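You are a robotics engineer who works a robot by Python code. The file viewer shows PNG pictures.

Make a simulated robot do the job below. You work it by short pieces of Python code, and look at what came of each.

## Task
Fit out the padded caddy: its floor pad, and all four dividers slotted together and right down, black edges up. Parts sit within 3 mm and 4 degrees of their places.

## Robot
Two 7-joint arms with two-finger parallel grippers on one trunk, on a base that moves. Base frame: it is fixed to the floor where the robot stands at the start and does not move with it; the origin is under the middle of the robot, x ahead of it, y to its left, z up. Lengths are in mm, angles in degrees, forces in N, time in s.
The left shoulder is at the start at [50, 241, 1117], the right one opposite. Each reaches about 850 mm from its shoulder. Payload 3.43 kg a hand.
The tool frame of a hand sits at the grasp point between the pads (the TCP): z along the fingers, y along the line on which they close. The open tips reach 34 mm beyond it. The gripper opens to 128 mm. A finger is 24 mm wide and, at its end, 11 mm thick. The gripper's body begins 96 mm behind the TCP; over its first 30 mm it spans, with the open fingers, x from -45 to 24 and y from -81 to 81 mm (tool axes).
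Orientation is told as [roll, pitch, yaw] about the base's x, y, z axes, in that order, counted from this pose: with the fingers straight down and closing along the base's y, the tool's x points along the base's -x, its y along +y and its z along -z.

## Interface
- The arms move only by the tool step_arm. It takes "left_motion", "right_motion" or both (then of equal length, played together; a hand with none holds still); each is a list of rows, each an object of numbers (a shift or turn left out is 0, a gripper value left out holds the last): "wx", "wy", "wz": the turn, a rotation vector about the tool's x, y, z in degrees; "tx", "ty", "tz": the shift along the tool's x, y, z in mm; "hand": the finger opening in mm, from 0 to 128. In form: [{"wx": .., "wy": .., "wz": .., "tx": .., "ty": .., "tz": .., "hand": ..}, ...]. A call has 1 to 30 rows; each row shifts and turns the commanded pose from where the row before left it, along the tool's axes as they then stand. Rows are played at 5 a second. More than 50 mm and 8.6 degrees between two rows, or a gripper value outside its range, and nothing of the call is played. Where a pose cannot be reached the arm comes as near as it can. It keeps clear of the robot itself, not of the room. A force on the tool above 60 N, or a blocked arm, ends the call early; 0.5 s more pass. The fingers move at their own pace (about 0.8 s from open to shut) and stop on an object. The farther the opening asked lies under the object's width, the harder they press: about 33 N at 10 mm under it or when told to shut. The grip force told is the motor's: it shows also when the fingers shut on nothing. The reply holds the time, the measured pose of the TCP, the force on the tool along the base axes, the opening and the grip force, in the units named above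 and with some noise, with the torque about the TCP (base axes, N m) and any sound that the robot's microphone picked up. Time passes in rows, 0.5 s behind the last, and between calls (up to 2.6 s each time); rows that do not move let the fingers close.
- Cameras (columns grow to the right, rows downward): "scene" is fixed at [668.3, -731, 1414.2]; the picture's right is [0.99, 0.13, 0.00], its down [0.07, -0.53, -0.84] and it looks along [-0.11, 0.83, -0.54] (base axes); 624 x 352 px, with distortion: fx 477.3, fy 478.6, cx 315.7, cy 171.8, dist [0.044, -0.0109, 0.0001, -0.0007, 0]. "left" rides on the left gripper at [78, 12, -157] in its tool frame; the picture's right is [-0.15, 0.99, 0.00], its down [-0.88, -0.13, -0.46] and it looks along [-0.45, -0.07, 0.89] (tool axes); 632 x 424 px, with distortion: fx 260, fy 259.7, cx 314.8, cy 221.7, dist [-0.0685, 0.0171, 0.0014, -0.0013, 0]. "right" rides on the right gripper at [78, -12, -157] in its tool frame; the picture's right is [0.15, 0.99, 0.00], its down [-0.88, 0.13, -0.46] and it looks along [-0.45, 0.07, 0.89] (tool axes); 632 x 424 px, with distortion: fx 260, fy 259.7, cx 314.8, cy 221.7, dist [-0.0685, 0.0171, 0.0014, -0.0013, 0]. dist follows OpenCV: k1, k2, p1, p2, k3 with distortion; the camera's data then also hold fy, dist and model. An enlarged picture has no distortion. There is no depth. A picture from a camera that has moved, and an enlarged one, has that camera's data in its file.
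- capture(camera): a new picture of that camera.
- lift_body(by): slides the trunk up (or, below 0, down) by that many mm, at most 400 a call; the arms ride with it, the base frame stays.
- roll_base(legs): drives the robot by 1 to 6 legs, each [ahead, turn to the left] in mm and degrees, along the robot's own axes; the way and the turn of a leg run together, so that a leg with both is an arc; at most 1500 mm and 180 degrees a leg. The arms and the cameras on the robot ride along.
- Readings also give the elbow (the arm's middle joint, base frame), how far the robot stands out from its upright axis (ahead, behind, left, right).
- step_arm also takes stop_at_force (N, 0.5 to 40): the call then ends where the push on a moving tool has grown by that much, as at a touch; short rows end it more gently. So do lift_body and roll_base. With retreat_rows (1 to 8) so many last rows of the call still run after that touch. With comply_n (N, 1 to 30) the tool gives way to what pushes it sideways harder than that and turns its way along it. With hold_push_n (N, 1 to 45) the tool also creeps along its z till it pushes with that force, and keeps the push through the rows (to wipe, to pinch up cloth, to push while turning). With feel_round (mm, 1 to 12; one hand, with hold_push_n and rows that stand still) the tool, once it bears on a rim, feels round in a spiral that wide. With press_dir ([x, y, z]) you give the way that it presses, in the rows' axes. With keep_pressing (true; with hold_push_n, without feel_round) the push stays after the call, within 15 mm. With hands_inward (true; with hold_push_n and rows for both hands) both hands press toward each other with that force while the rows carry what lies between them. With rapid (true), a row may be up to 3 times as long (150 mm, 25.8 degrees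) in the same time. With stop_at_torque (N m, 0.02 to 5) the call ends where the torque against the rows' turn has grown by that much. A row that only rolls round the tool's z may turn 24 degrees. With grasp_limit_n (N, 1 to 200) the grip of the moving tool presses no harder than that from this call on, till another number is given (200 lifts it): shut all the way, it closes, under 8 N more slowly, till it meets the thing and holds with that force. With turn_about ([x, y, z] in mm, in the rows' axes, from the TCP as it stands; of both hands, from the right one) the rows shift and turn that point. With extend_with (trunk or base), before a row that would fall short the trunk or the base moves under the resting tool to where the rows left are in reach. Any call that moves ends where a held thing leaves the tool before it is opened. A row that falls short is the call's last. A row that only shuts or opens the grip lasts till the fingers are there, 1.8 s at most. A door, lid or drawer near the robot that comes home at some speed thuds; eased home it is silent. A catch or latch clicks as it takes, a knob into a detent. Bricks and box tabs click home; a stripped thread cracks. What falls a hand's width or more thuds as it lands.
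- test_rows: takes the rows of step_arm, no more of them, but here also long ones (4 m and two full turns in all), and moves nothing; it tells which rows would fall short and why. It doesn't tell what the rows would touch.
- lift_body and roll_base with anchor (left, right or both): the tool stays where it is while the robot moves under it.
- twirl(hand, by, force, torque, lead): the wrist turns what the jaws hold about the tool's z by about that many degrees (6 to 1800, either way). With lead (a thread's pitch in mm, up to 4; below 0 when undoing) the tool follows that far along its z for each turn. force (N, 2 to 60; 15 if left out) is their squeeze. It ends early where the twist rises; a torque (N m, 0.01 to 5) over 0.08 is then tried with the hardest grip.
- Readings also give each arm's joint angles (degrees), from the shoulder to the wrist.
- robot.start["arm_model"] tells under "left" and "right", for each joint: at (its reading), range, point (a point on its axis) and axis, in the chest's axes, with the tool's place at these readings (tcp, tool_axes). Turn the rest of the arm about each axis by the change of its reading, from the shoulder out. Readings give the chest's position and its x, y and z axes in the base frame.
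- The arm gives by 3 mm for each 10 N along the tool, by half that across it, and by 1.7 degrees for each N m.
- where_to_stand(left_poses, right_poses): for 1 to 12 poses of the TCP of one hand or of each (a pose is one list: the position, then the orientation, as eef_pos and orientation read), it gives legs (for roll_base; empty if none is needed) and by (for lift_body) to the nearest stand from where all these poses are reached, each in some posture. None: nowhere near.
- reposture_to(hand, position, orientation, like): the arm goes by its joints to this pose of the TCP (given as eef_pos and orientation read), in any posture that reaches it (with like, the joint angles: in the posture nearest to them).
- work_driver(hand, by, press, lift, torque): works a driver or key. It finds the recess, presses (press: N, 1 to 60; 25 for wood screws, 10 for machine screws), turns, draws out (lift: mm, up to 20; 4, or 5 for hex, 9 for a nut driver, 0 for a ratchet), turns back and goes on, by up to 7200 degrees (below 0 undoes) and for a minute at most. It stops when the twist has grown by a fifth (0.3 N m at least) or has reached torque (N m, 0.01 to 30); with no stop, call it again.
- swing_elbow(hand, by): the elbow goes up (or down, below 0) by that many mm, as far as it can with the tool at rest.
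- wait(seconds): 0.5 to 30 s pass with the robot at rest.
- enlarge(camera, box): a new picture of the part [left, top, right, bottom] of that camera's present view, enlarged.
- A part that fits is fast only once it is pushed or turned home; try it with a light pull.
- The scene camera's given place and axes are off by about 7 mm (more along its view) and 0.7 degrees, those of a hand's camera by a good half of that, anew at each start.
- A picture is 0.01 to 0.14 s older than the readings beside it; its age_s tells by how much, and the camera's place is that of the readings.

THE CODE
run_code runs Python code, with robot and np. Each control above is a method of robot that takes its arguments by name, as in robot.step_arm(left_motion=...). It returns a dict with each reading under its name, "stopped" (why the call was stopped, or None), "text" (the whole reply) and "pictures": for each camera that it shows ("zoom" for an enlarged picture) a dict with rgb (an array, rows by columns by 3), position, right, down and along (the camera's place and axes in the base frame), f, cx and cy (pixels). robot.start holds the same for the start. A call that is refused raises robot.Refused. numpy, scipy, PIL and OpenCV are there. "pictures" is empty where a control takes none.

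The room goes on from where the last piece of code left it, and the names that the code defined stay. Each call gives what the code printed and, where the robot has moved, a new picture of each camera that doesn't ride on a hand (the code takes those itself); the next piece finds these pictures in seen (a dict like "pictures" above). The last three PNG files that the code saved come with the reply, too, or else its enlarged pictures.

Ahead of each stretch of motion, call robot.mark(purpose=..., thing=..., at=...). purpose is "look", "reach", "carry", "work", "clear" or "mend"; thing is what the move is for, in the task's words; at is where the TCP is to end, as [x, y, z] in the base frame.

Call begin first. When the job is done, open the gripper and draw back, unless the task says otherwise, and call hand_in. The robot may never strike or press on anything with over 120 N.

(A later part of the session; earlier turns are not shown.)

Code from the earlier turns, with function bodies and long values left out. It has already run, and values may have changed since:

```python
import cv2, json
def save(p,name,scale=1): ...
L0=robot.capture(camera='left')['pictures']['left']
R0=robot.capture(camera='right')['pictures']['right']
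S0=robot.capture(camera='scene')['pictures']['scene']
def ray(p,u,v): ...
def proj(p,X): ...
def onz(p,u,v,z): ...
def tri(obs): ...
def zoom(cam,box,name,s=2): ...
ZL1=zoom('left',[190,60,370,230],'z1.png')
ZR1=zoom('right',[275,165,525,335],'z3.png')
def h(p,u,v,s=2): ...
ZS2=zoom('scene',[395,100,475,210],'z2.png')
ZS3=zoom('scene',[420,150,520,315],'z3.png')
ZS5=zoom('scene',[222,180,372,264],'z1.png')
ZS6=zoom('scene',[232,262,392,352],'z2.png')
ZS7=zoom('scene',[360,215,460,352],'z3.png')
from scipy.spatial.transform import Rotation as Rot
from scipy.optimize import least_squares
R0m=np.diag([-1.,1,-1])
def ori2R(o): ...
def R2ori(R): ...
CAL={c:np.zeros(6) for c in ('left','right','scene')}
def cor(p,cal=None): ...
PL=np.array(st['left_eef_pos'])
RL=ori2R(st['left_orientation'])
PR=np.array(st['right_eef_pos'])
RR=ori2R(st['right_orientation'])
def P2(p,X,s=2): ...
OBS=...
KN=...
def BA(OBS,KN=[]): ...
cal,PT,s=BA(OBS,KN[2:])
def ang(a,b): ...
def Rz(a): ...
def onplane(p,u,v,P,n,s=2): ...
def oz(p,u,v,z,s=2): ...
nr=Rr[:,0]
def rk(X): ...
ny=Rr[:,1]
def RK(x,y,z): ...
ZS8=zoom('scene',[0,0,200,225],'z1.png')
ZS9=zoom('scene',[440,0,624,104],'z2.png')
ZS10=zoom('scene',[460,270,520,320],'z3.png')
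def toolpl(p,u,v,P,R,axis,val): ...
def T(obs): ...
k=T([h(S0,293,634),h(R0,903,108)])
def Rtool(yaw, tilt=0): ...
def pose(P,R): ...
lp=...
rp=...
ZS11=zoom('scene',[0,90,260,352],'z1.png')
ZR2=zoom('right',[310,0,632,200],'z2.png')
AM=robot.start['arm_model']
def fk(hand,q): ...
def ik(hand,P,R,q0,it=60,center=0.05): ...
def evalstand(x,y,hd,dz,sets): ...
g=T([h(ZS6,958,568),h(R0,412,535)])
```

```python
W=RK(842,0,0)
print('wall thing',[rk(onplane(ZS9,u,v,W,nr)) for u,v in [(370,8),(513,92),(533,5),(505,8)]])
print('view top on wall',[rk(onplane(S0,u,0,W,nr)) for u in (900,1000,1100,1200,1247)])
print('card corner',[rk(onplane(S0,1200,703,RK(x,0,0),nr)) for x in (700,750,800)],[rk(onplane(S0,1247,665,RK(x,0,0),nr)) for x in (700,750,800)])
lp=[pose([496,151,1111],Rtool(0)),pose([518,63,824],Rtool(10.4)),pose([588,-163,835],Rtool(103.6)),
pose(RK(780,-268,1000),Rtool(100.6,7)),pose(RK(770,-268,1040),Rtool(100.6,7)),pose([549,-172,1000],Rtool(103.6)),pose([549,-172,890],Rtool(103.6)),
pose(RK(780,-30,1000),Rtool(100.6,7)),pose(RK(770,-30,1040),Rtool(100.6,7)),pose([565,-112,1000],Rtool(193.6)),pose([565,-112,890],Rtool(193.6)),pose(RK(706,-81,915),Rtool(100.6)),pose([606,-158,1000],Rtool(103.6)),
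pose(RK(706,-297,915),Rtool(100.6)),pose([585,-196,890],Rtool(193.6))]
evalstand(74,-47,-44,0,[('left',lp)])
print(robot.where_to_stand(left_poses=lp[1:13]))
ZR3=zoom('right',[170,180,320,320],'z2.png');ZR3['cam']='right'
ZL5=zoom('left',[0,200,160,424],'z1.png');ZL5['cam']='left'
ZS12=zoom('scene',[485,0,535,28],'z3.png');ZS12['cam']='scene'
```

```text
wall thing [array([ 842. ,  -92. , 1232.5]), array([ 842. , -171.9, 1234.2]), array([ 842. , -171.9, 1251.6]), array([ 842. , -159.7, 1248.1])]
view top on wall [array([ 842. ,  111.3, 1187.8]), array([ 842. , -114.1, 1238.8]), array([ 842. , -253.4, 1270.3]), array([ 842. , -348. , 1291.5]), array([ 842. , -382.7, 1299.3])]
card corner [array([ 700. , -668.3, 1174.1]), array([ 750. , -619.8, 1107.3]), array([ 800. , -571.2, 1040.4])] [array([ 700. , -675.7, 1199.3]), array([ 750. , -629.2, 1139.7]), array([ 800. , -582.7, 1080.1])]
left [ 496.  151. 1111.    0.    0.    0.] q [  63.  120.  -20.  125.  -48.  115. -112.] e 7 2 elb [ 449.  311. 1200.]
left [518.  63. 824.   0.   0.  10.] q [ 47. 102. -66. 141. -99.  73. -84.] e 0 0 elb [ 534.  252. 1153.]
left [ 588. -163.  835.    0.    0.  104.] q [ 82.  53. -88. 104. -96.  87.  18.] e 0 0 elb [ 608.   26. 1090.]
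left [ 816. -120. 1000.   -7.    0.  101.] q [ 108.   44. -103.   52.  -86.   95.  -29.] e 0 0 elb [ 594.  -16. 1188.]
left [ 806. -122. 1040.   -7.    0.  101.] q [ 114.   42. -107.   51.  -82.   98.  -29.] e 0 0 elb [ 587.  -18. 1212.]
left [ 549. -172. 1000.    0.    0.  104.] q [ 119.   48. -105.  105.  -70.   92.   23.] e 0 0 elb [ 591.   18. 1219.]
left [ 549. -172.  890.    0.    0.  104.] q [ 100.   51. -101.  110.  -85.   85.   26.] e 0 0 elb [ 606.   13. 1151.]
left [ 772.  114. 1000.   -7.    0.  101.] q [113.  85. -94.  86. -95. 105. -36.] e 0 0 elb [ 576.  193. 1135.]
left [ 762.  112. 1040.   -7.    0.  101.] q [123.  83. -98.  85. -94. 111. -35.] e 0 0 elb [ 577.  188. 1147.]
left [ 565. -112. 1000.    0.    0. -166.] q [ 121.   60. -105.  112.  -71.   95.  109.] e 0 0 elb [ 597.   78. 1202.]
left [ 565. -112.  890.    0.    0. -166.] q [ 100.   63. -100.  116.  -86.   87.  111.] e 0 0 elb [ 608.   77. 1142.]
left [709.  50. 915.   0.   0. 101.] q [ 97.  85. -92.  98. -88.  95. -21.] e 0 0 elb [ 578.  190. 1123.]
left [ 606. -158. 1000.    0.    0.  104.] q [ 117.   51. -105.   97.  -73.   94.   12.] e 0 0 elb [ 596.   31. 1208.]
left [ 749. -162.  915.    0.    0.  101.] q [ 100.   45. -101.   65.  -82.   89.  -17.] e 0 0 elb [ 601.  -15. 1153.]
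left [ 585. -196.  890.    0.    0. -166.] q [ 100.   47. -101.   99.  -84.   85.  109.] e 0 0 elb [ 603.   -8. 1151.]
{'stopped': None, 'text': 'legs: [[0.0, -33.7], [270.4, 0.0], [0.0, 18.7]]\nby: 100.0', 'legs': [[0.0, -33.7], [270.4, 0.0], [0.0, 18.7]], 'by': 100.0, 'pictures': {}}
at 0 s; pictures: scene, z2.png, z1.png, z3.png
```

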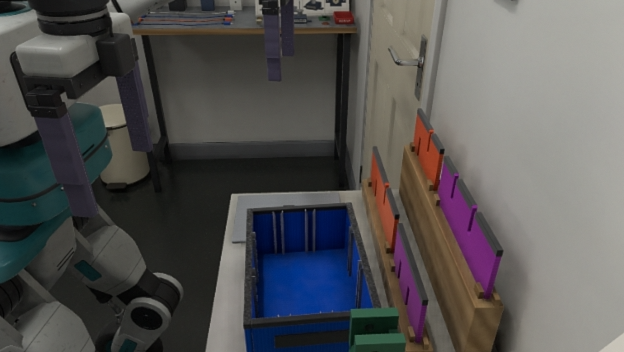

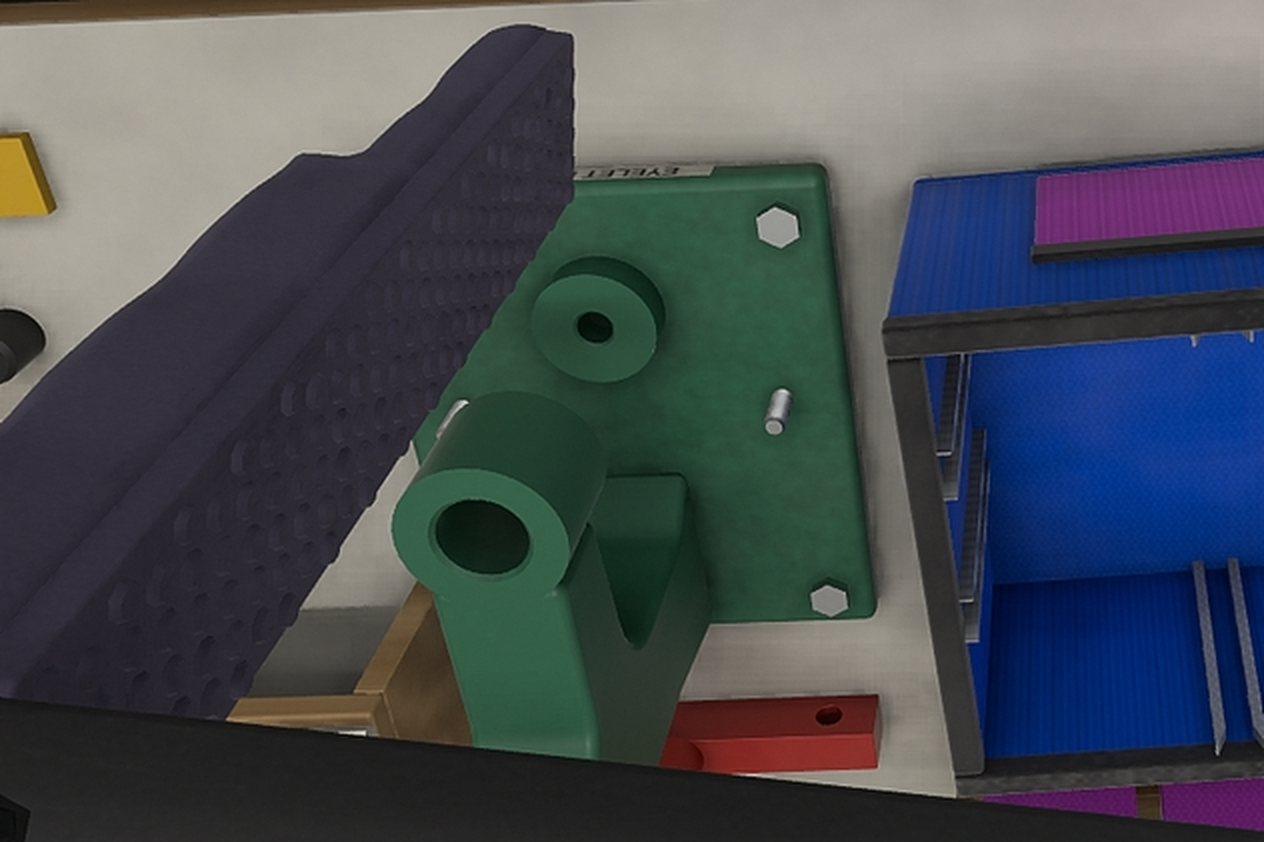

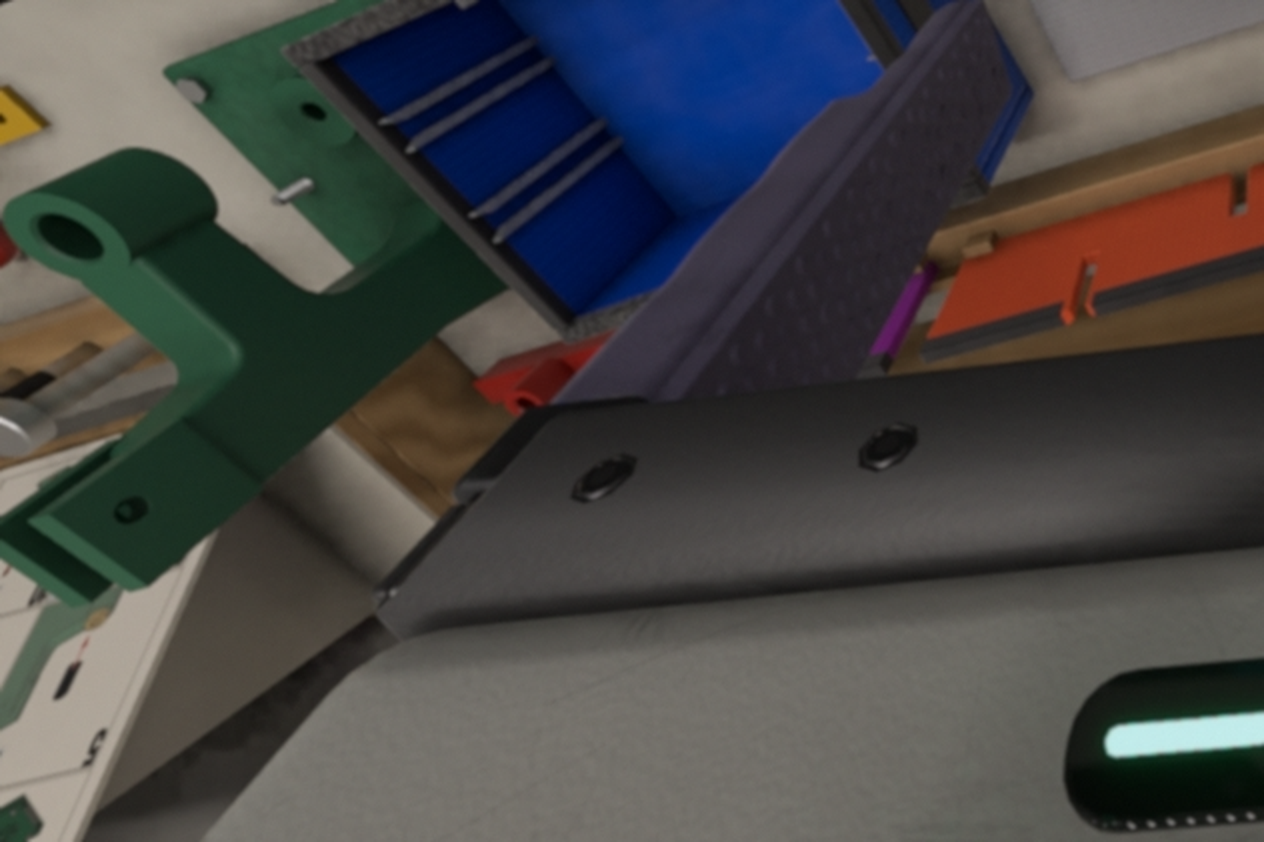

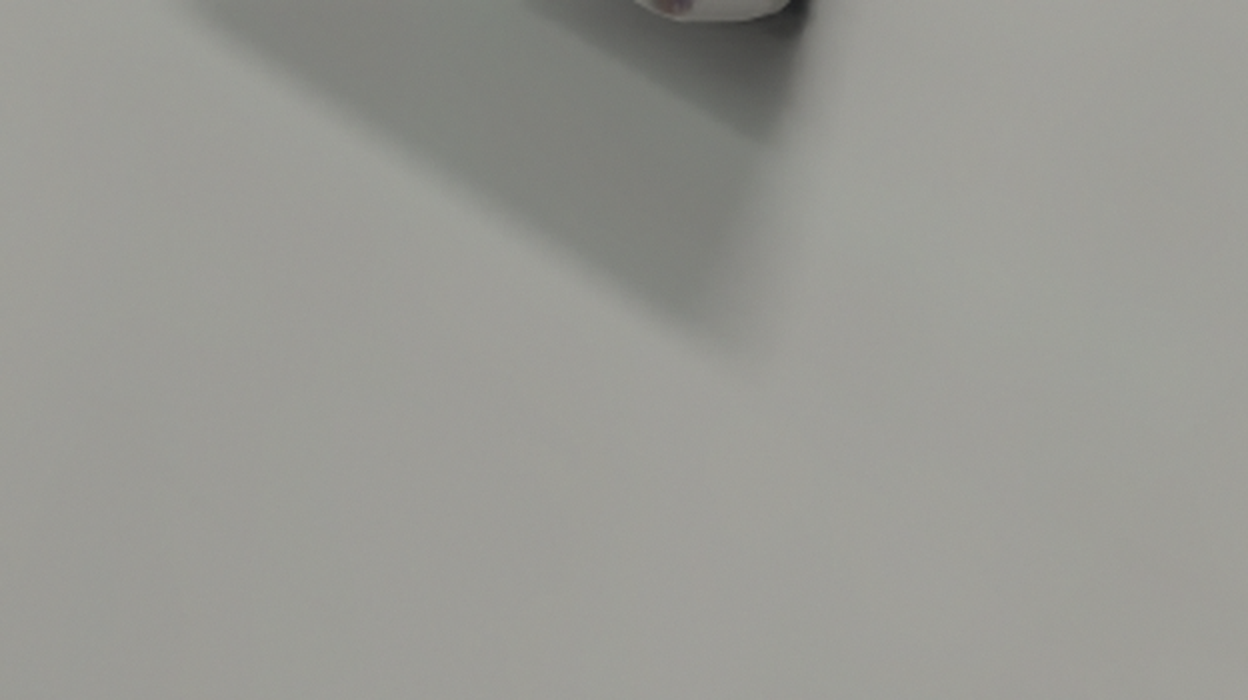

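```python
for n,o in {'fork':[h(ZL5,46,517),h(ZS6,926,368)],'fork2':[h(ZL5,148,586),h(ZS7,557,474)],'ram':[h(ZL5,68,232),h(ZR3,481,537)]}.items():
    g=T(o);print(n,rk(g[0]),g[1])
robot.mark(purpose='reach',thing='floor pad',at=[518,63,824])
r=robot.lift_body(by=80)
print(r['stopped'])
r=robot.roll_base(legs=[[95,-42]])
print(r['text'])
```

```text
fork [ 587.5 -495.  1017.7] [0.7, 0.7]
fork2 [ 635.6 -494.6 1017. ] [0.1, 0.1]
ram [ 500.5 -518.   929.9] [1.5, 1.5]
None
clock: 4.2
left_eef_pos: [556.5, -250.9, 1191.7]
left_orientation: [0.1, 0.1, -41.8]
left_contact_force: [0.0, -0.6, 0.1]
left_moment: [-0.01, -0.01, 0.01]
left_width: 128.1
left_grip_force: 0.0
left_joint angles: [111.2, 25.9, -79.8, 74.3, -75.7, 113.4, -126.8]
left_elbow: [559.9, 21.4, 1302.7]
right_eef_pos: [181.3, -496.4, 1203.2]
right_orientation: [0.0, 0.0, -41.8]
right_contact_force: [1.1, -0.1, -0.8]
right_moment: [-0.01, 0.0, 0.01]
right_width: 128.0
right_grip_force: 0.0
right_joint angles: [-19.1, 133.9, 42.9, 102.8, -46.4, 94.2, -141.5]
right_elbow: [-117.1, -462.2, 1403.6]
trunk travel left (down, up): [-368.0, 34.0]
robot x, y, heading: [83.3, -31.2, -41.8]
stands out: [544.0, 280.0, 427.0, 530.0]
chest position: [85.6, -33.3, 1196.5]
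chest axes: [[0.7453, -0.6668, -0.0001], [0.6668, 0.7453, 0.0001], [0.0, -0.0002, 1.0]]
at 4 s; pictures: scene
```

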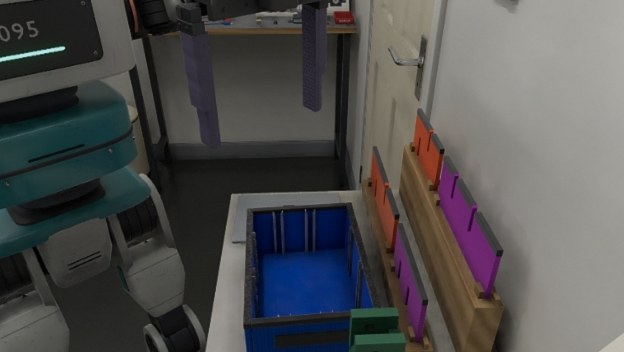

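```python
def cap(cam,name=None,s=2):
    r=robot.capture(camera=cam); p=r['pictures'][cam]; p['cam']=cam
    if cam!='scene' and cam+'_eef_pos' in r: p['P']=np.array(r[cam+'_eef_pos']);p['O']=np.array(r[cam+'_orientation'])
    if name: save(p,name,s)
    return p
def zoom(cam,box,name=None,s=2):
    r=robot.enlarge(camera=cam,box=[int(round(b)) for b in box]); p=r['pictures']['zoom']; p['cam']=cam
    if cam!='scene' and cam+'_eef_pos' in r: p['P']=np.array(r[cam+'_eef_pos']);p['O']=np.array(r[cam+'_orientation'])
    if name: save(p,name,s)
    return p
LAST=r
for i in range(3):
    rr=robot.capture(camera='left'); p=rr['pictures']['left']; print(list(rr.keys()) if i==0 else '',p['position'],p['along'].tolist(),rr.get('left_eef_pos'),rr.get('clock'))
L1=cap('left','l.png'); R1=cap('right','r.png')
```

```text
['stopped', 'text', 'taken', 'pictures'] [ 505.5 -189.8 1348.8] [0.2908, -0.3494, -0.8907] None None
 [ 505.5 -189.8 1348.8] [0.2908, -0.3494, -0.8907] None None
 [ 505.5 -189.8 1348.8] [0.2908, -0.3494, -0.8907] None None
at 4 s; pictures: l.png, r.png
```

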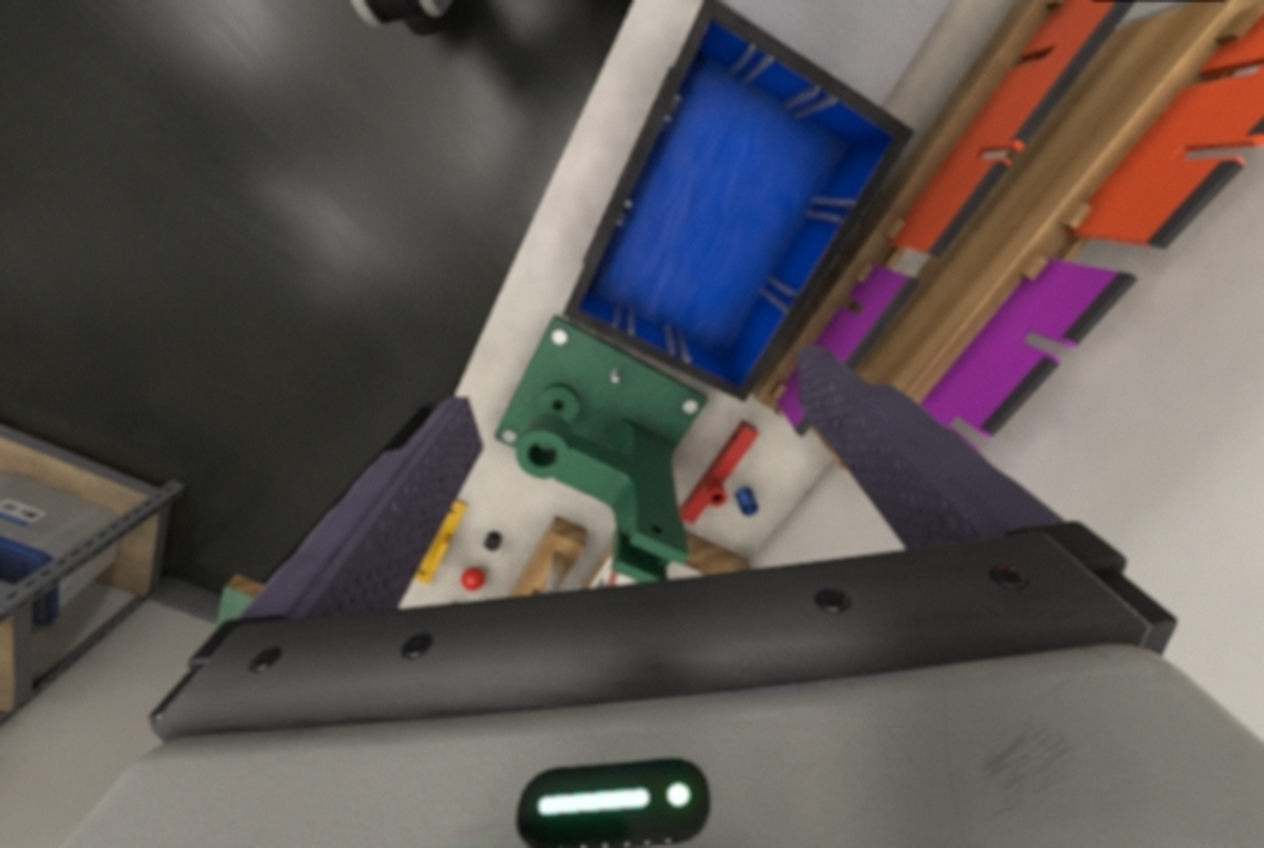

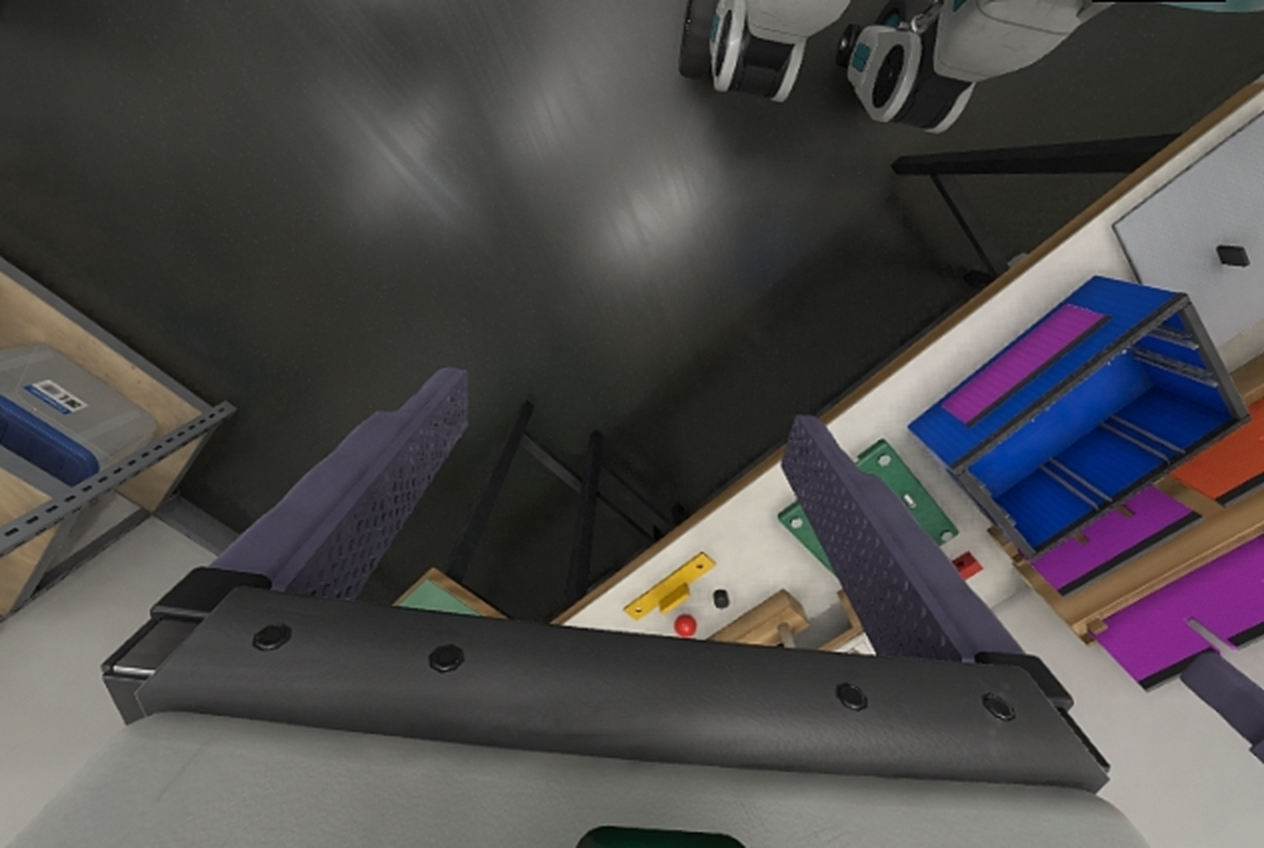

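```python
A1=zoom('left',[300,0,470,120],'z1.png')
A2=zoom('left',[270,85,440,205],'z2.png')
A3=zoom('left',[420,50,632,230],'z3.png')
for p in (A1,A2):
    print({k:np.round(P2(cor(p),v)[0]).tolist() for k,v in PT.items() if k[0] in 'snfw'})
```

```text
{'s1': [114.0, 1118.0], 's2': [168.0, 1145.0], 's3': [294.0, 1208.0], 's4': [346.0, 1231.0], 'n1': [558.0, 201.0], 'n2': [621.0, 243.0], 'n3': [770.0, 339.0], 'f1': [661.0, 1080.0], 'f2': [696.0, 1026.0], 'f3': [847.0, 784.0], 'f4': [888.0, 719.0], 'w1': [133.0, 801.0], 'w2': [162.0, 736.0], 'w3': [289.0, 455.0], 'w4': [322.0, 378.0]}
{'s1': [300.0, 558.0], 's2': [359.0, 586.0], 's3': [493.0, 654.0], 's4': [549.0, 679.0], 'n1': [776.0, -425.0], 'n2': [844.0, -380.0], 'n3': [1004.0, -277.0], 'f1': [887.0, 517.0], 'f2': [924.0, 459.0], 'f3': [1086.0, 200.0], 'f4': [1129.0, 130.0], 'w1': [321.0, 217.0], 'w2': [352.0, 148.0], 'w3': [488.0, -153.0], 'w4': [523.0, -235.0]}
at 4 s; pictures: z1.png, z2.png, z3.png
```

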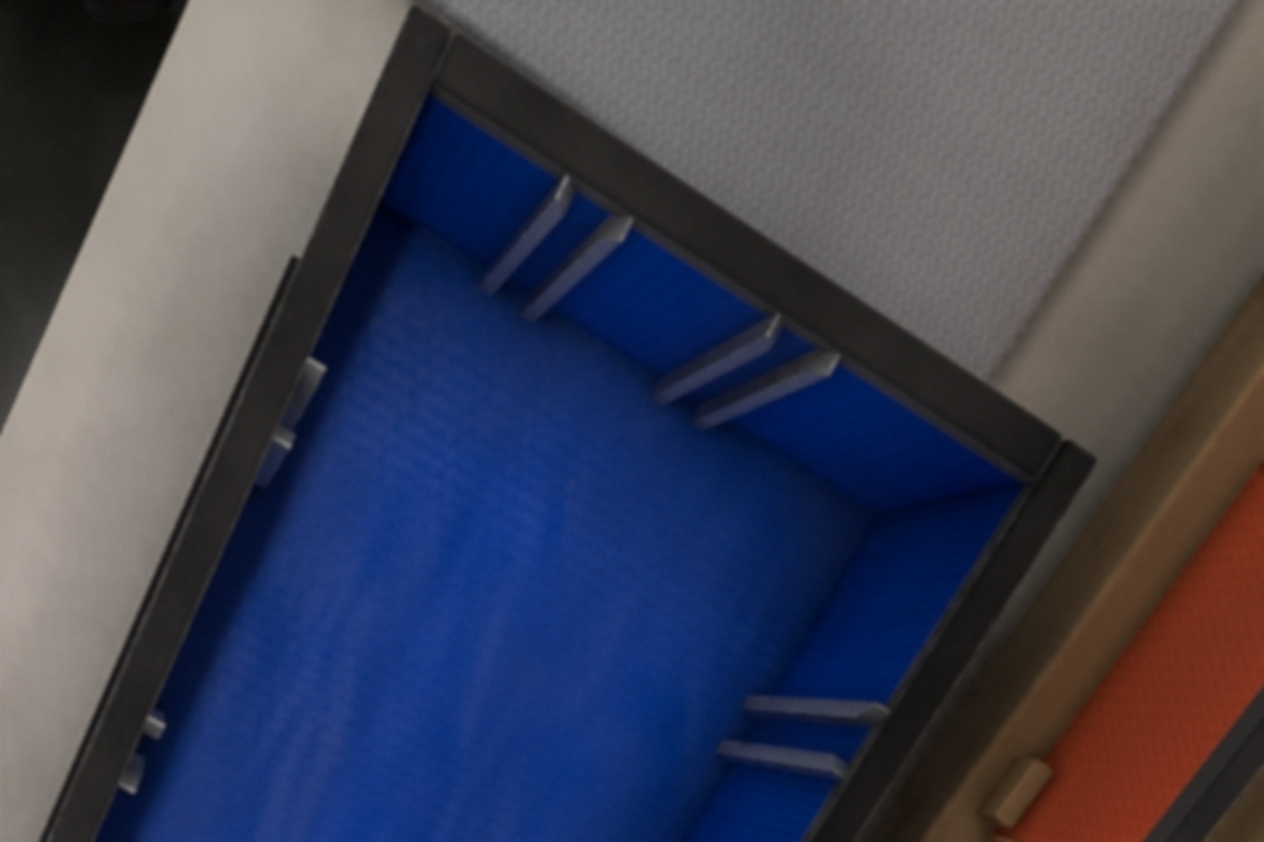

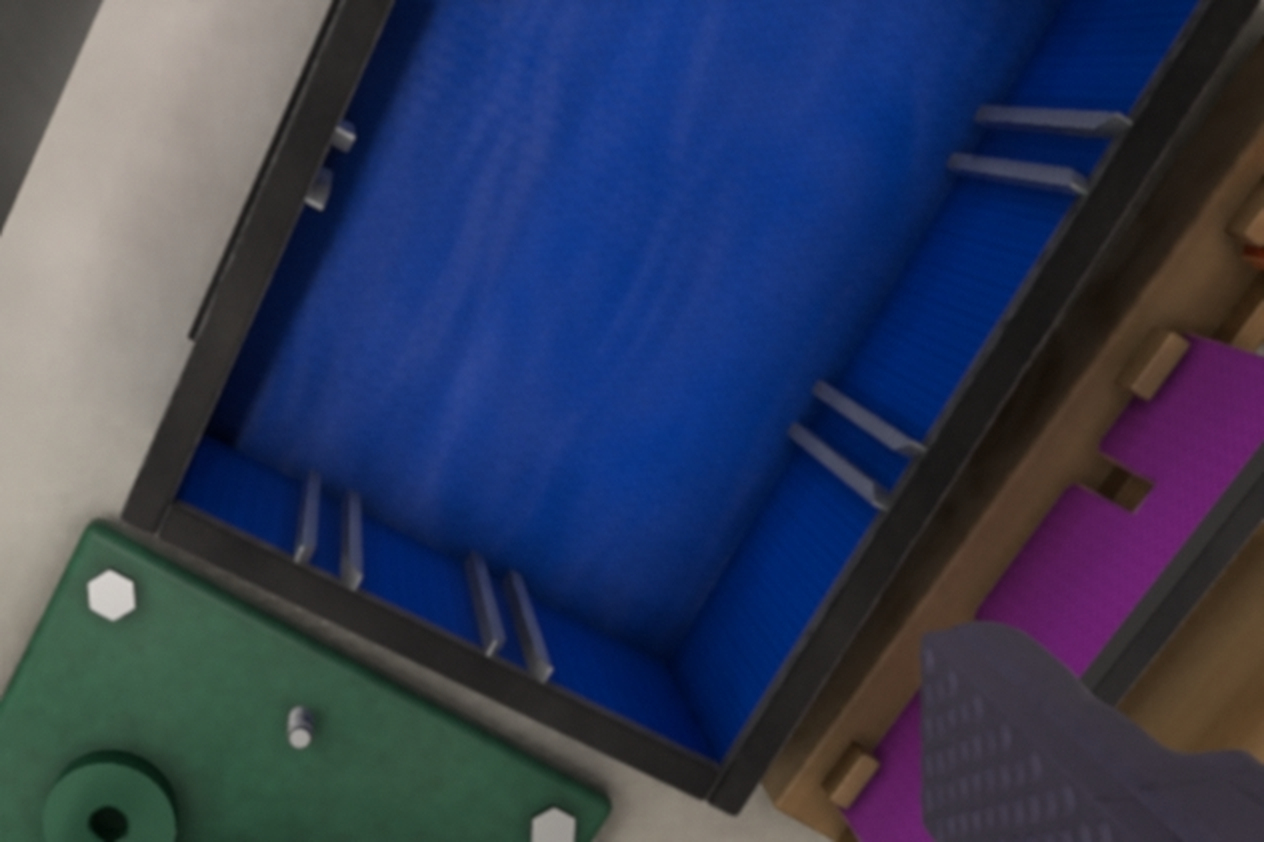

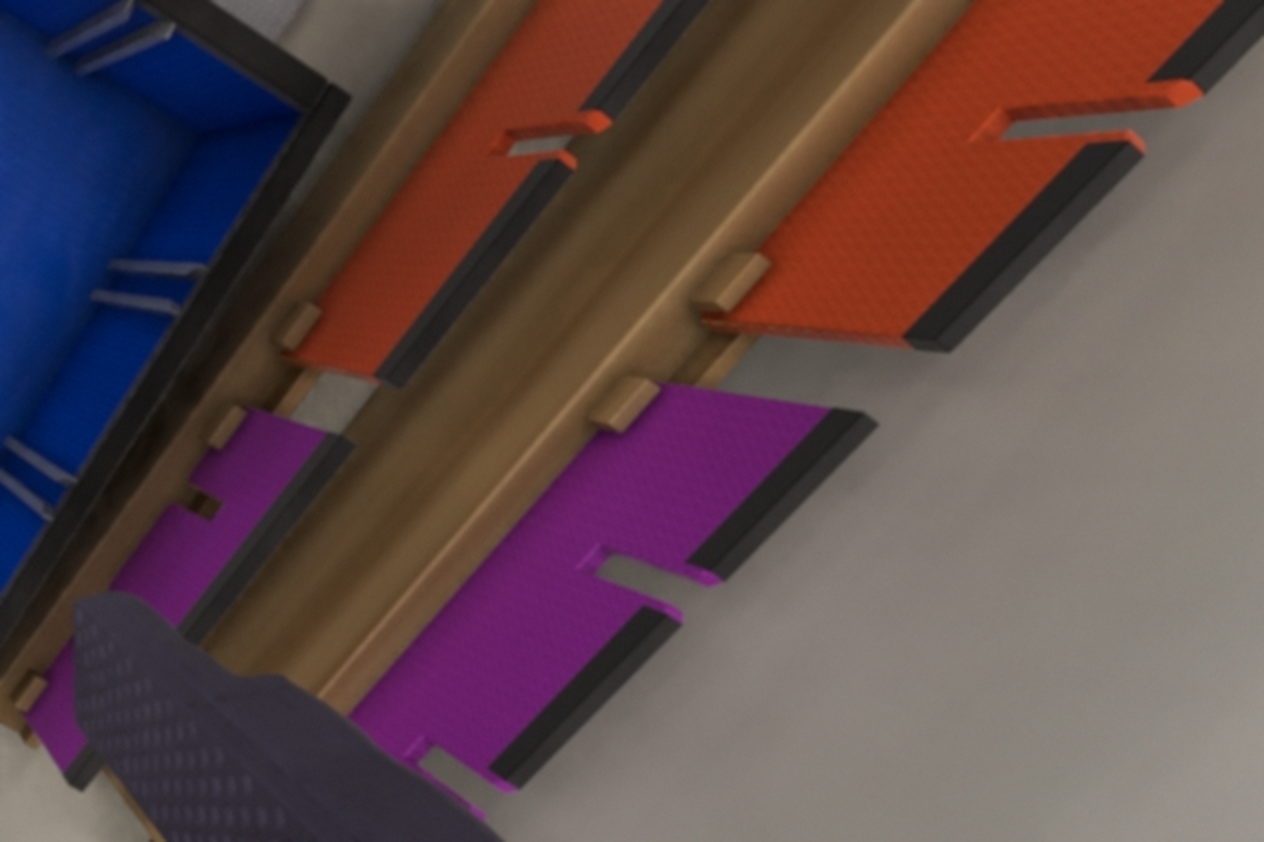

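```python
B1=zoom('right',[545,90,632,160],'z1.png')
B2=zoom('right',[490,220,632,350],'z2.png')
C1=zoom('scene',[180,70,340,160],'z3.png')
PL1=np.array(LAST['left_eef_pos']);RL1=ori2R(LAST['left_orientation'])
print(P2(cor(C1),[PL1+RL1@x for x in ([12,-75,34],[-12,-75,34],[-12,-64,34],[12,64,34],[-12,64,34],[-12,75,34])]))
```

```text
[[ 172.9  561.2]
 [ 264.2  629.4]
 [ 336.2  602.9]
 [ 960.6  285.3]
 [1060.6  337. ]
 [1114.5  317.2]]
at 4 s; pictures: z1.png, z2.png, z3.png
```

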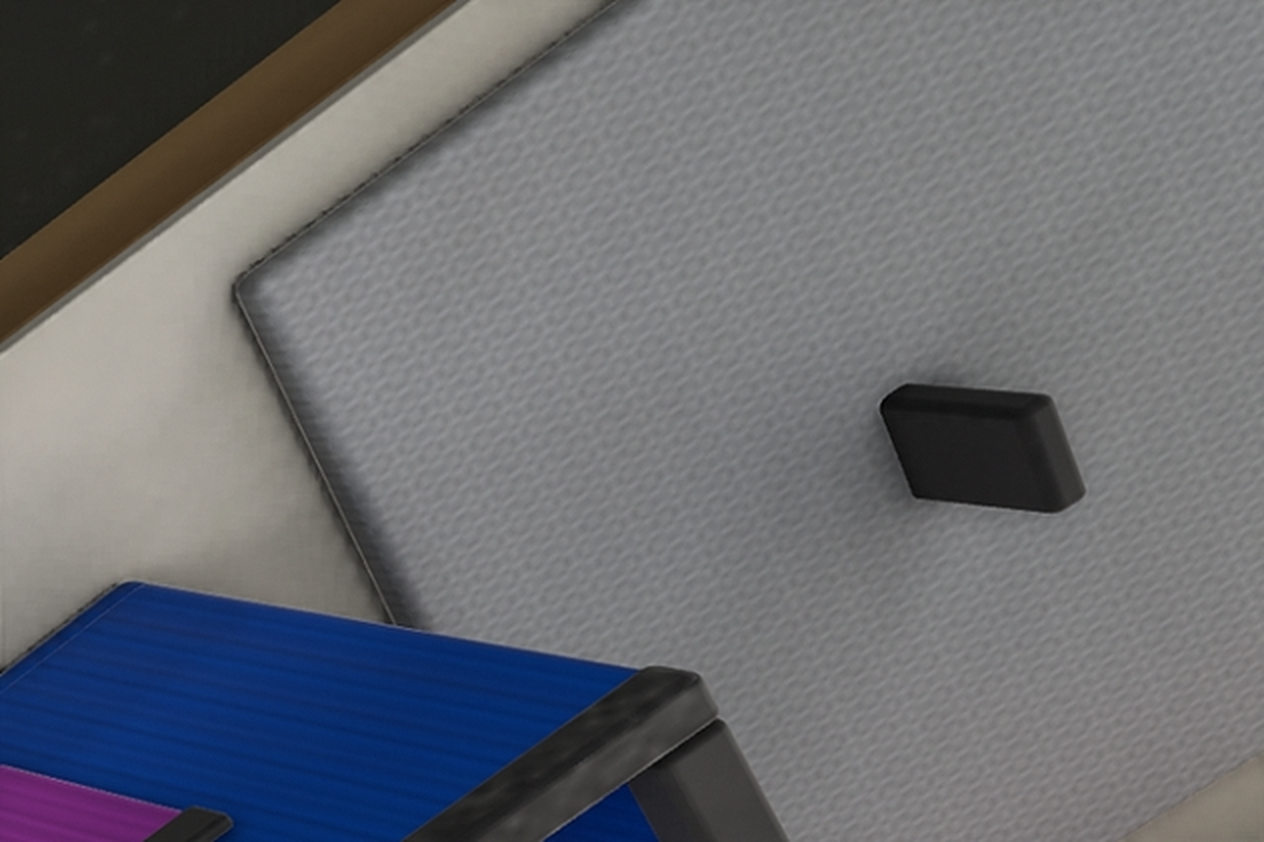

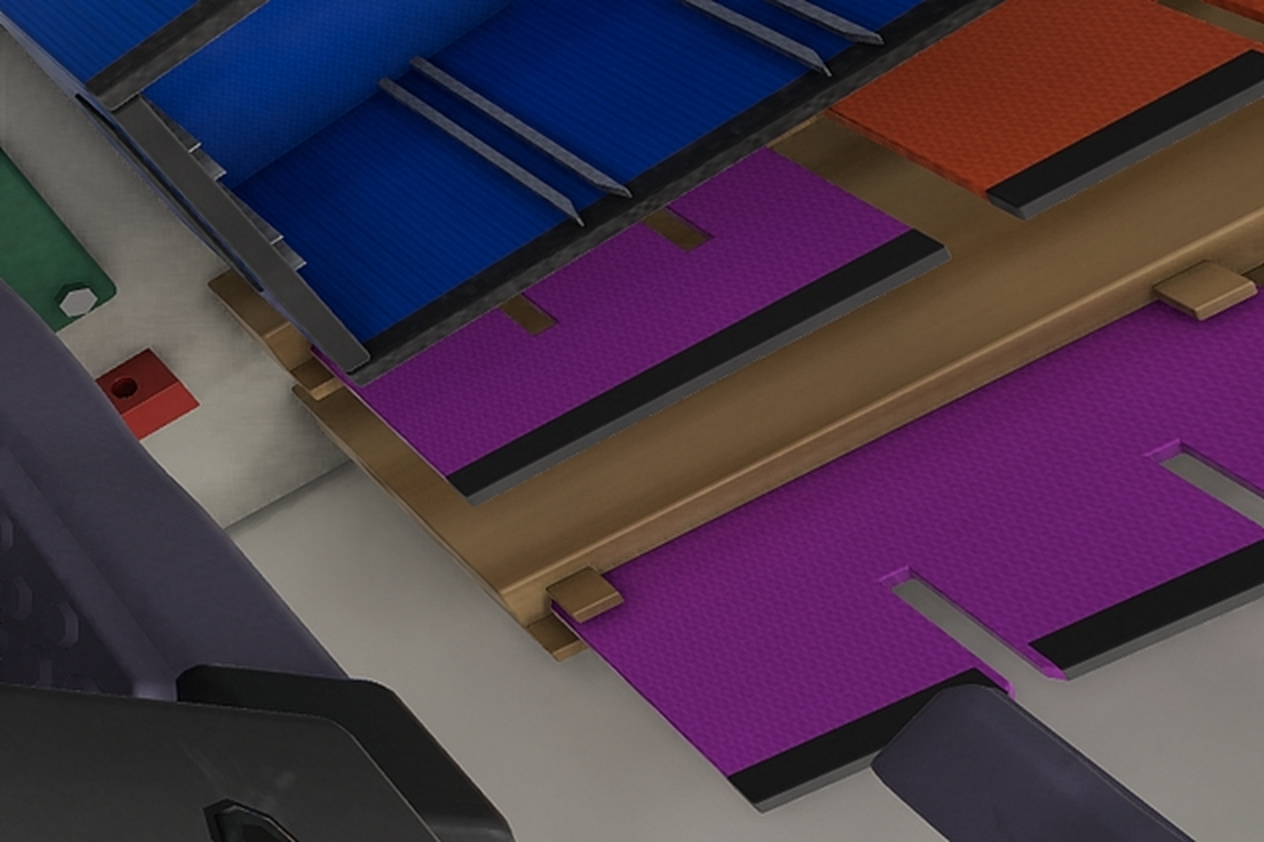

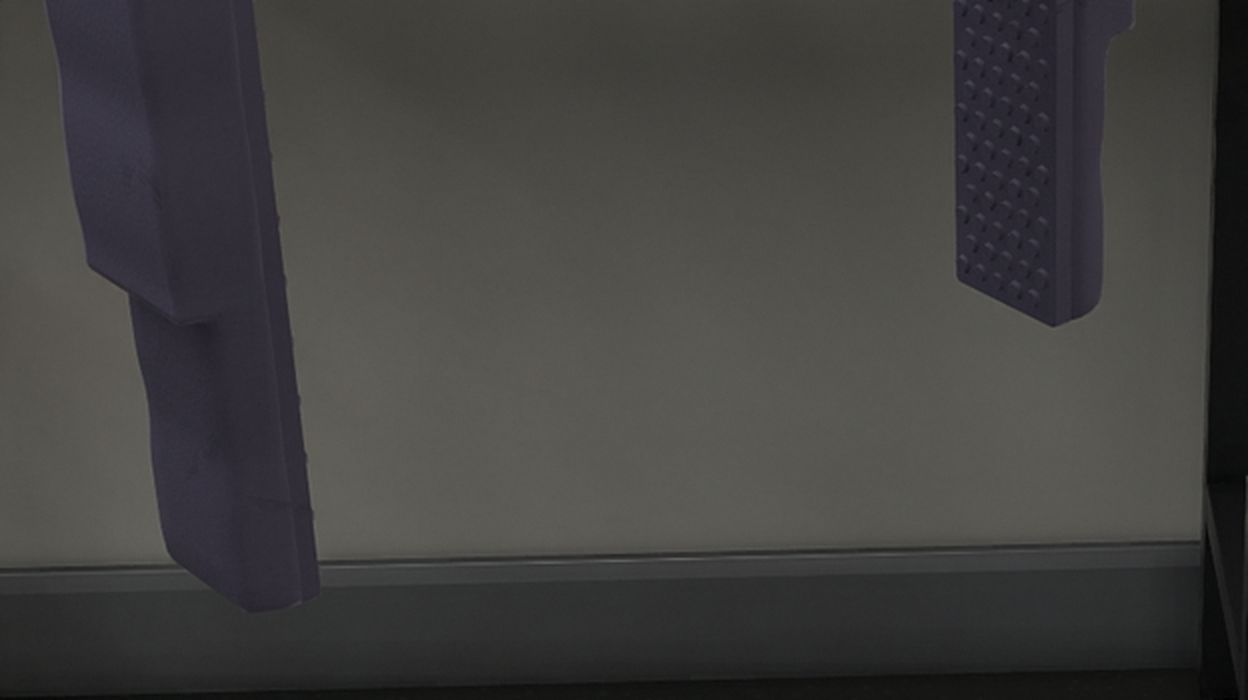

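```python
def add(n,*o): OBS.setdefault(n,[]).extend(o)
for n,p,u,v in [('n1',A1,562,194),('n2',A1,625,234),('n3',A1,773,331),('n4',A1,832,370),('n4',ZS5,772,243),('w4',A1,326,367),('w3',A1,295,437),('w2',A2,355,141),('w1',A2,323,208),
('s1',A2,301,549),('s2',A2,356,574),('s3',A2,494,643),('s4',A2,549,668),('f1',A2,886,508),('f2',A2,924,453),('f3',A2,1084,194),('f4',A2,1130,123),
('f1',B2,582,224),('f2',B2,631,195),('f3',B2,829,75),('f4',B2,883,43),('s1',B2,199,144),('s2',B2,224,173),('s3',B2,283,237),('s4',B2,306,263),
('p2_Lf',A3,861,411),('p2_Lb',A3,878,424),('p2_Lf',ZS3,517,26),('p2_Lb',ZS3,536,25),('p2_Rf',B2,757,800),('p2_Rb',B2,762,811),('p2_Rf',ZS7,1071,180),('p2_Rb',ZS7,1100,179),
('o2_Rf',A3,930,342),('o2_Rb',A3,948,352),('o2_Rf',ZS2,658,312),('o2_Rb',ZS2,685,310),('o1_Rb',A3,403,387),('o1_Rb',B2,1025,218),('o1_Rf',B2,1022,207),
('p1_Lb',A3,354,446),('p1_Lb',B2,950,257),('p1_Lf',B2,943,247),('p1_Lb',ZS7,586,41),('p1_Lf',ZS7,563,42),('p1_Rb',A3,84,790),('p1_Rb',B2,473,506),('p1_Rf',B2,467,496),('p1_Rb',ZS7,717,434),('p1_Rf',ZS7,689,436),
('b1',A2,112,595),('b1',ZR3,778,227),('b2',ZR3,829,600),('b2',B2,78,302),('pin',A2,300,737),('pin',ZR3,774,427),('fork2',ZL5,148,586),('fork2',ZS7,557,474)]: add(n,h(p,u,v))
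KN=[KN[4],KN[5],(h(C1,958,277),PL1+RL1@[12,64,34]),(h(C1,1056,326),PL1+RL1@[-12,64,34]),(h(C1,320,596),PL1+RL1@[-12,-64,34])]
VW={}
def vkey(p): return (p['cam'],)+tuple(np.round(p['position'],1))
def cor(p,cal=None,vw=None):
    c=(cal or CAL)[p['cam']]+(VW if vw is None else vw).get(vkey(p),0)
    A=np.stack([p['right'],p['down'],p['along']],1)
    q=dict(p); q['position']=np.array(p['position'])+A@c[:3]
    B=A@cv2.Rodrigues(np.radians(c[3:]))[0]
    q['right'],q['down'],q['along']=B.T
    return q
def BA(OBS,KN=[],upd=True):
    names=[n for n in OBS if len({vkey(o[0]) for o in OBS[n]})>1]; X0=np.array([tri([(cor(p),u,v) for p,u,v in OBS[n]])[0] for n in names])
    cams=list(CAL); views=sorted({vkey(o[0]) for n in names for o in OBS[n] if o[0]['cam']!='scene'})
    sig={'left':[3,3,4,.3,.3,.3],'right':[3,3,4,.3,.3,.3],'scene':[5,5,8,.5,.5,.5]}
    G={}
    for i,n in enumerate(names):
        for p,u,v in OBS[n]: g=G.setdefault(id(p),(p,[],[])); g[1].append(i); g[2].append((u,v))
    nv=18+6*len(views)
    def un(x): return {c:x[6*i:6*i+6] for i,c in enumerate(cams)},{k:x[18+6*i:24+6*i] for i,k in enumerate(views)},x[nv:].reshape(-1,3)
    def f(x):
        cal,vw,X=un(x); r=[cal[c]/sig[c] for c in cams]+[vw[k]/[.4,.4,.4,.08,.08,.08] for k in views]
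        for p,ii,uv in G.values(): r.append(((proj(cor(p,cal,vw),X[ii])-uv)/(p['f']*0.0012)).ravel())
        for (p,u,v),Xi in KN: r.append((proj(cor(p,cal,vw),Xi)[0]-[u,v])/(p['f']*0.0015))
        return np.concatenate(r)
    s=least_squares(f,np.r_[np.concatenate([CAL[c] for c in cams]+[VW.get(k,np.zeros(6)) for k in views]),X0.ravel()],loss='soft_l1')
    cal,vw,X=un(s.x)
    cov=np.linalg.inv(s.jac.T@s.jac)
    print({k:np.round(v,2).tolist() for k,v in cal.items()},'rms',np.sqrt(np.mean(s.fun**2)).round(2),'sd left',np.sqrt(np.diag(cov)[:6]).round(2).tolist())
    if upd: CAL.update(cal);VW.update(vw);PT.update(zip(names,X))
BA(OBS,KN)
for k,v in PT.items(): print(k,v,rk(v),T(OBS[k])[1])
print('tab',T([h(ZL1,585,513),h(ZR1,938,343),h(B1,1058,450),h(ZS5,555,214)]))
print('pad',[oz(ZL1,u,v,785) for u,v in [(675,114),(277,271),(869,691),(536,798)]])
print('table back edge',rk(oz(B2,228,527,780)),rk(oz(B2,350,463,780)))
```

```text
{'left': [-1.48, 0.04, 0.53, 0.14, 0.24, -0.14], 'right': [1.01, -4.76, -0.28, 0.03, -0.05, -0.12], 'scene': [6.49, 7.79, 13.23, 0.38, 0.25, -0.45]} rms 0.5 sd left [1.47, 1.61, 1.01, 0.19, 0.15, 0.13]
table [373.2 135.2 778.1] [391.7  64.2 778.1] [0.1, 0.2, 0.2]
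padA [393.5 120.9 785.4] [409.   46.5 785.4] [0.5, 0.4, 0.1]
padB [422.  -31.1 782.2] [ 409.1 -108.2  782.2] [0.5, 1.4, 1.1]
padC [612.1 161.1 787.8] [631.3  45.8 787.8] [1.7, 0.6, 1.7]
s1 [ 568.6 -285.2  888.1] [ 506.4 -385.   888.1] [0.4, 0.3, 0.5, 0.3, 0.3]
s2 [ 585.  -281.1  888.3] [ 523.3 -383.9  888.3] [0.4, 0.5, 0.6, 0.9, 0.4]
s3 [ 624.8 -271.5  888.7] [ 564.2 -381.8  888.7] [0.2, 0.2, 0.2, 0.1, 0.4]
s4 [ 641.3 -267.2  888.3] [ 581.2 -380.6  888.3] [0.1, 0.2, 0.1, 0.3, 0.1]
n1 [514.3 -60.3 888.4] [ 494.4 -153.9  888.4] [0.2, 0.1, 0.3]
n2 [530.6 -56.2 888.5] [ 511.3 -152.8  888.5] [0.3, 0.3, 0.0]
n3 [570.5 -46.4 888.6] [ 552.3 -150.6  888.6] [0.0, 0.1, 0.1]
f1 [ 679.4 -178.8  887.3] [ 634.9 -300.7  887.3] [0.2, 0.4, 0.1, 0.2]
f2 [ 675.6 -162.5  887.7] [ 634.2 -284.   887.7] [0.3, 0.3, 0.6, 0.5]
f3 [659.2 -96.7 887.8] [ 630.1 -216.3  887.8] [0.4, 0.4, 0.3, 0.1]
f4 [655.3 -79.7 887.7] [ 629.5 -198.9  887.7] [0.4, 0.3, 0.1, 0.2]
w1 [ 520.2 -217.7  887.3] [ 471.2 -309.7  887.3] [0.4, 0.3, 0.2, 0.1]
w2 [ 516.3 -201.3  887.1] [ 470.4 -292.8  887.1] [0.1, 0.4, 0.2, 0.5]
w3 [ 499.8 -134.3  888.1] [ 466.6 -223.9  888.1] [0.4, 0.6, 0.8, 1.2]
w4 [ 495.7 -118.3  887.2] [ 465.5 -207.4  887.2] [0.3, 0.4, 0.2]
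o1_Lb [690.1 168.1 909.1] [709.2  38.2 909.1] [0.3, 0.3]
o1_Lf [683.  167.5 908.8] [702.2  39.  908.8] [0.5, 0.5]
o1_Rb [733.8 -63.6 909.5] [ 709.6 -197.5  909.5] [0.1, 0.2, 0.2, 0.3]
o1_Rf [727.3 -64.7 909.7] [ 703.  -197.3  909.7] [0.3, 0.5, 0.3]
rack1top [665.3 174.7 818.8] [686.   49.3 818.8] [0.0, 0.0]
rack1bot [666.8 175.  779.8] [687.6  49.3 779.8] [0.3, 0.3]
rack2bot [750.6 191.5 780. ] [773.1  50.1 780. ] [0.9, 0.9]
rimNR [ 527.3 -308.7  888.4] [ 461.5 -400.5  888.4] [0.6, 0.7, 0.5]
rimNL [466.8 -57.8 889.1] [ 448.2 -142.7  889.1] [0.1, 0.4, 0.5]
n4 [586.9 -42.6 889.1] [ 569.1 -149.8  889.1] [0.0, 0.0]
p2_Lf [801.3  -3.2 993.7] [ 787.1 -150.5  993.7] [0.1, 0.1]
p2_Lb [808.8  -1.8 994. ] [ 794.7 -150.5  994. ] [0.1, 0.1]
p2_Rf [ 845.  -235.1  994.4] [ 787.4 -386.6  994.4] [0.1, 0.1]
p2_Rb [ 851.9 -234.6  994.7] [ 794.2 -387.3  994.7] [0.1, 0.1]
o2_Rf [796.2  17.8 995.4] [ 785.9 -129.   995.4] [0.0, 0.0]
o2_Rb [803.4  20.2 995. ] [ 793.4 -127.9  995. ] [0.2, 0.2]
p1_Lb [737.8 -87.5 909.8] [ 709.1 -221.7  909.8] [0.4, 0.2, 0.5]
p1_Lf [731.1 -89.1 910.1] [ 702.2 -222.1  910.1] [0.0, 0.0]
p1_Rb [ 769.7 -249.8  909.1] [ 710.6 -387.2  909.1] [0.7, 0.9, 0.4]
p1_Rf [ 761.8 -252.2  910.2] [ 702.4 -388.   910.2] [0.1, 0.1]
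b1 [ 544.2 -353.9  799.6] [ 469.9 -447.9  799.6] [0.1, 0.1]
b2 [ 705.3 -322.9  802. ] [ 633.9 -447.2  802. ] [0.2, 0.2]
pin [ 617.2 -347.9  815.3] [ 542.7 -455.5  815.3] [0.4, 0.4]
fork2 [ 715.9 -366.9 1014.8] [ 636.1 -492.4 1014.8] [0.0, 0.0]
tab (array([517.4,  65.9, 810.4]), [0.4, 0.9, 0.9, 0.9])
pad [array([393.5, 120.9, 785. ]), array([421.7, -30.1, 785. ]), array([612.9, 161.4, 785. ]), array([642. ,  11.3, 785. ])]
table back edge [ 836.5 -460.5  780. ] [ 837.8 -398.8  780. ]
at 4 s; pictures: none, as the robot has not moved
```

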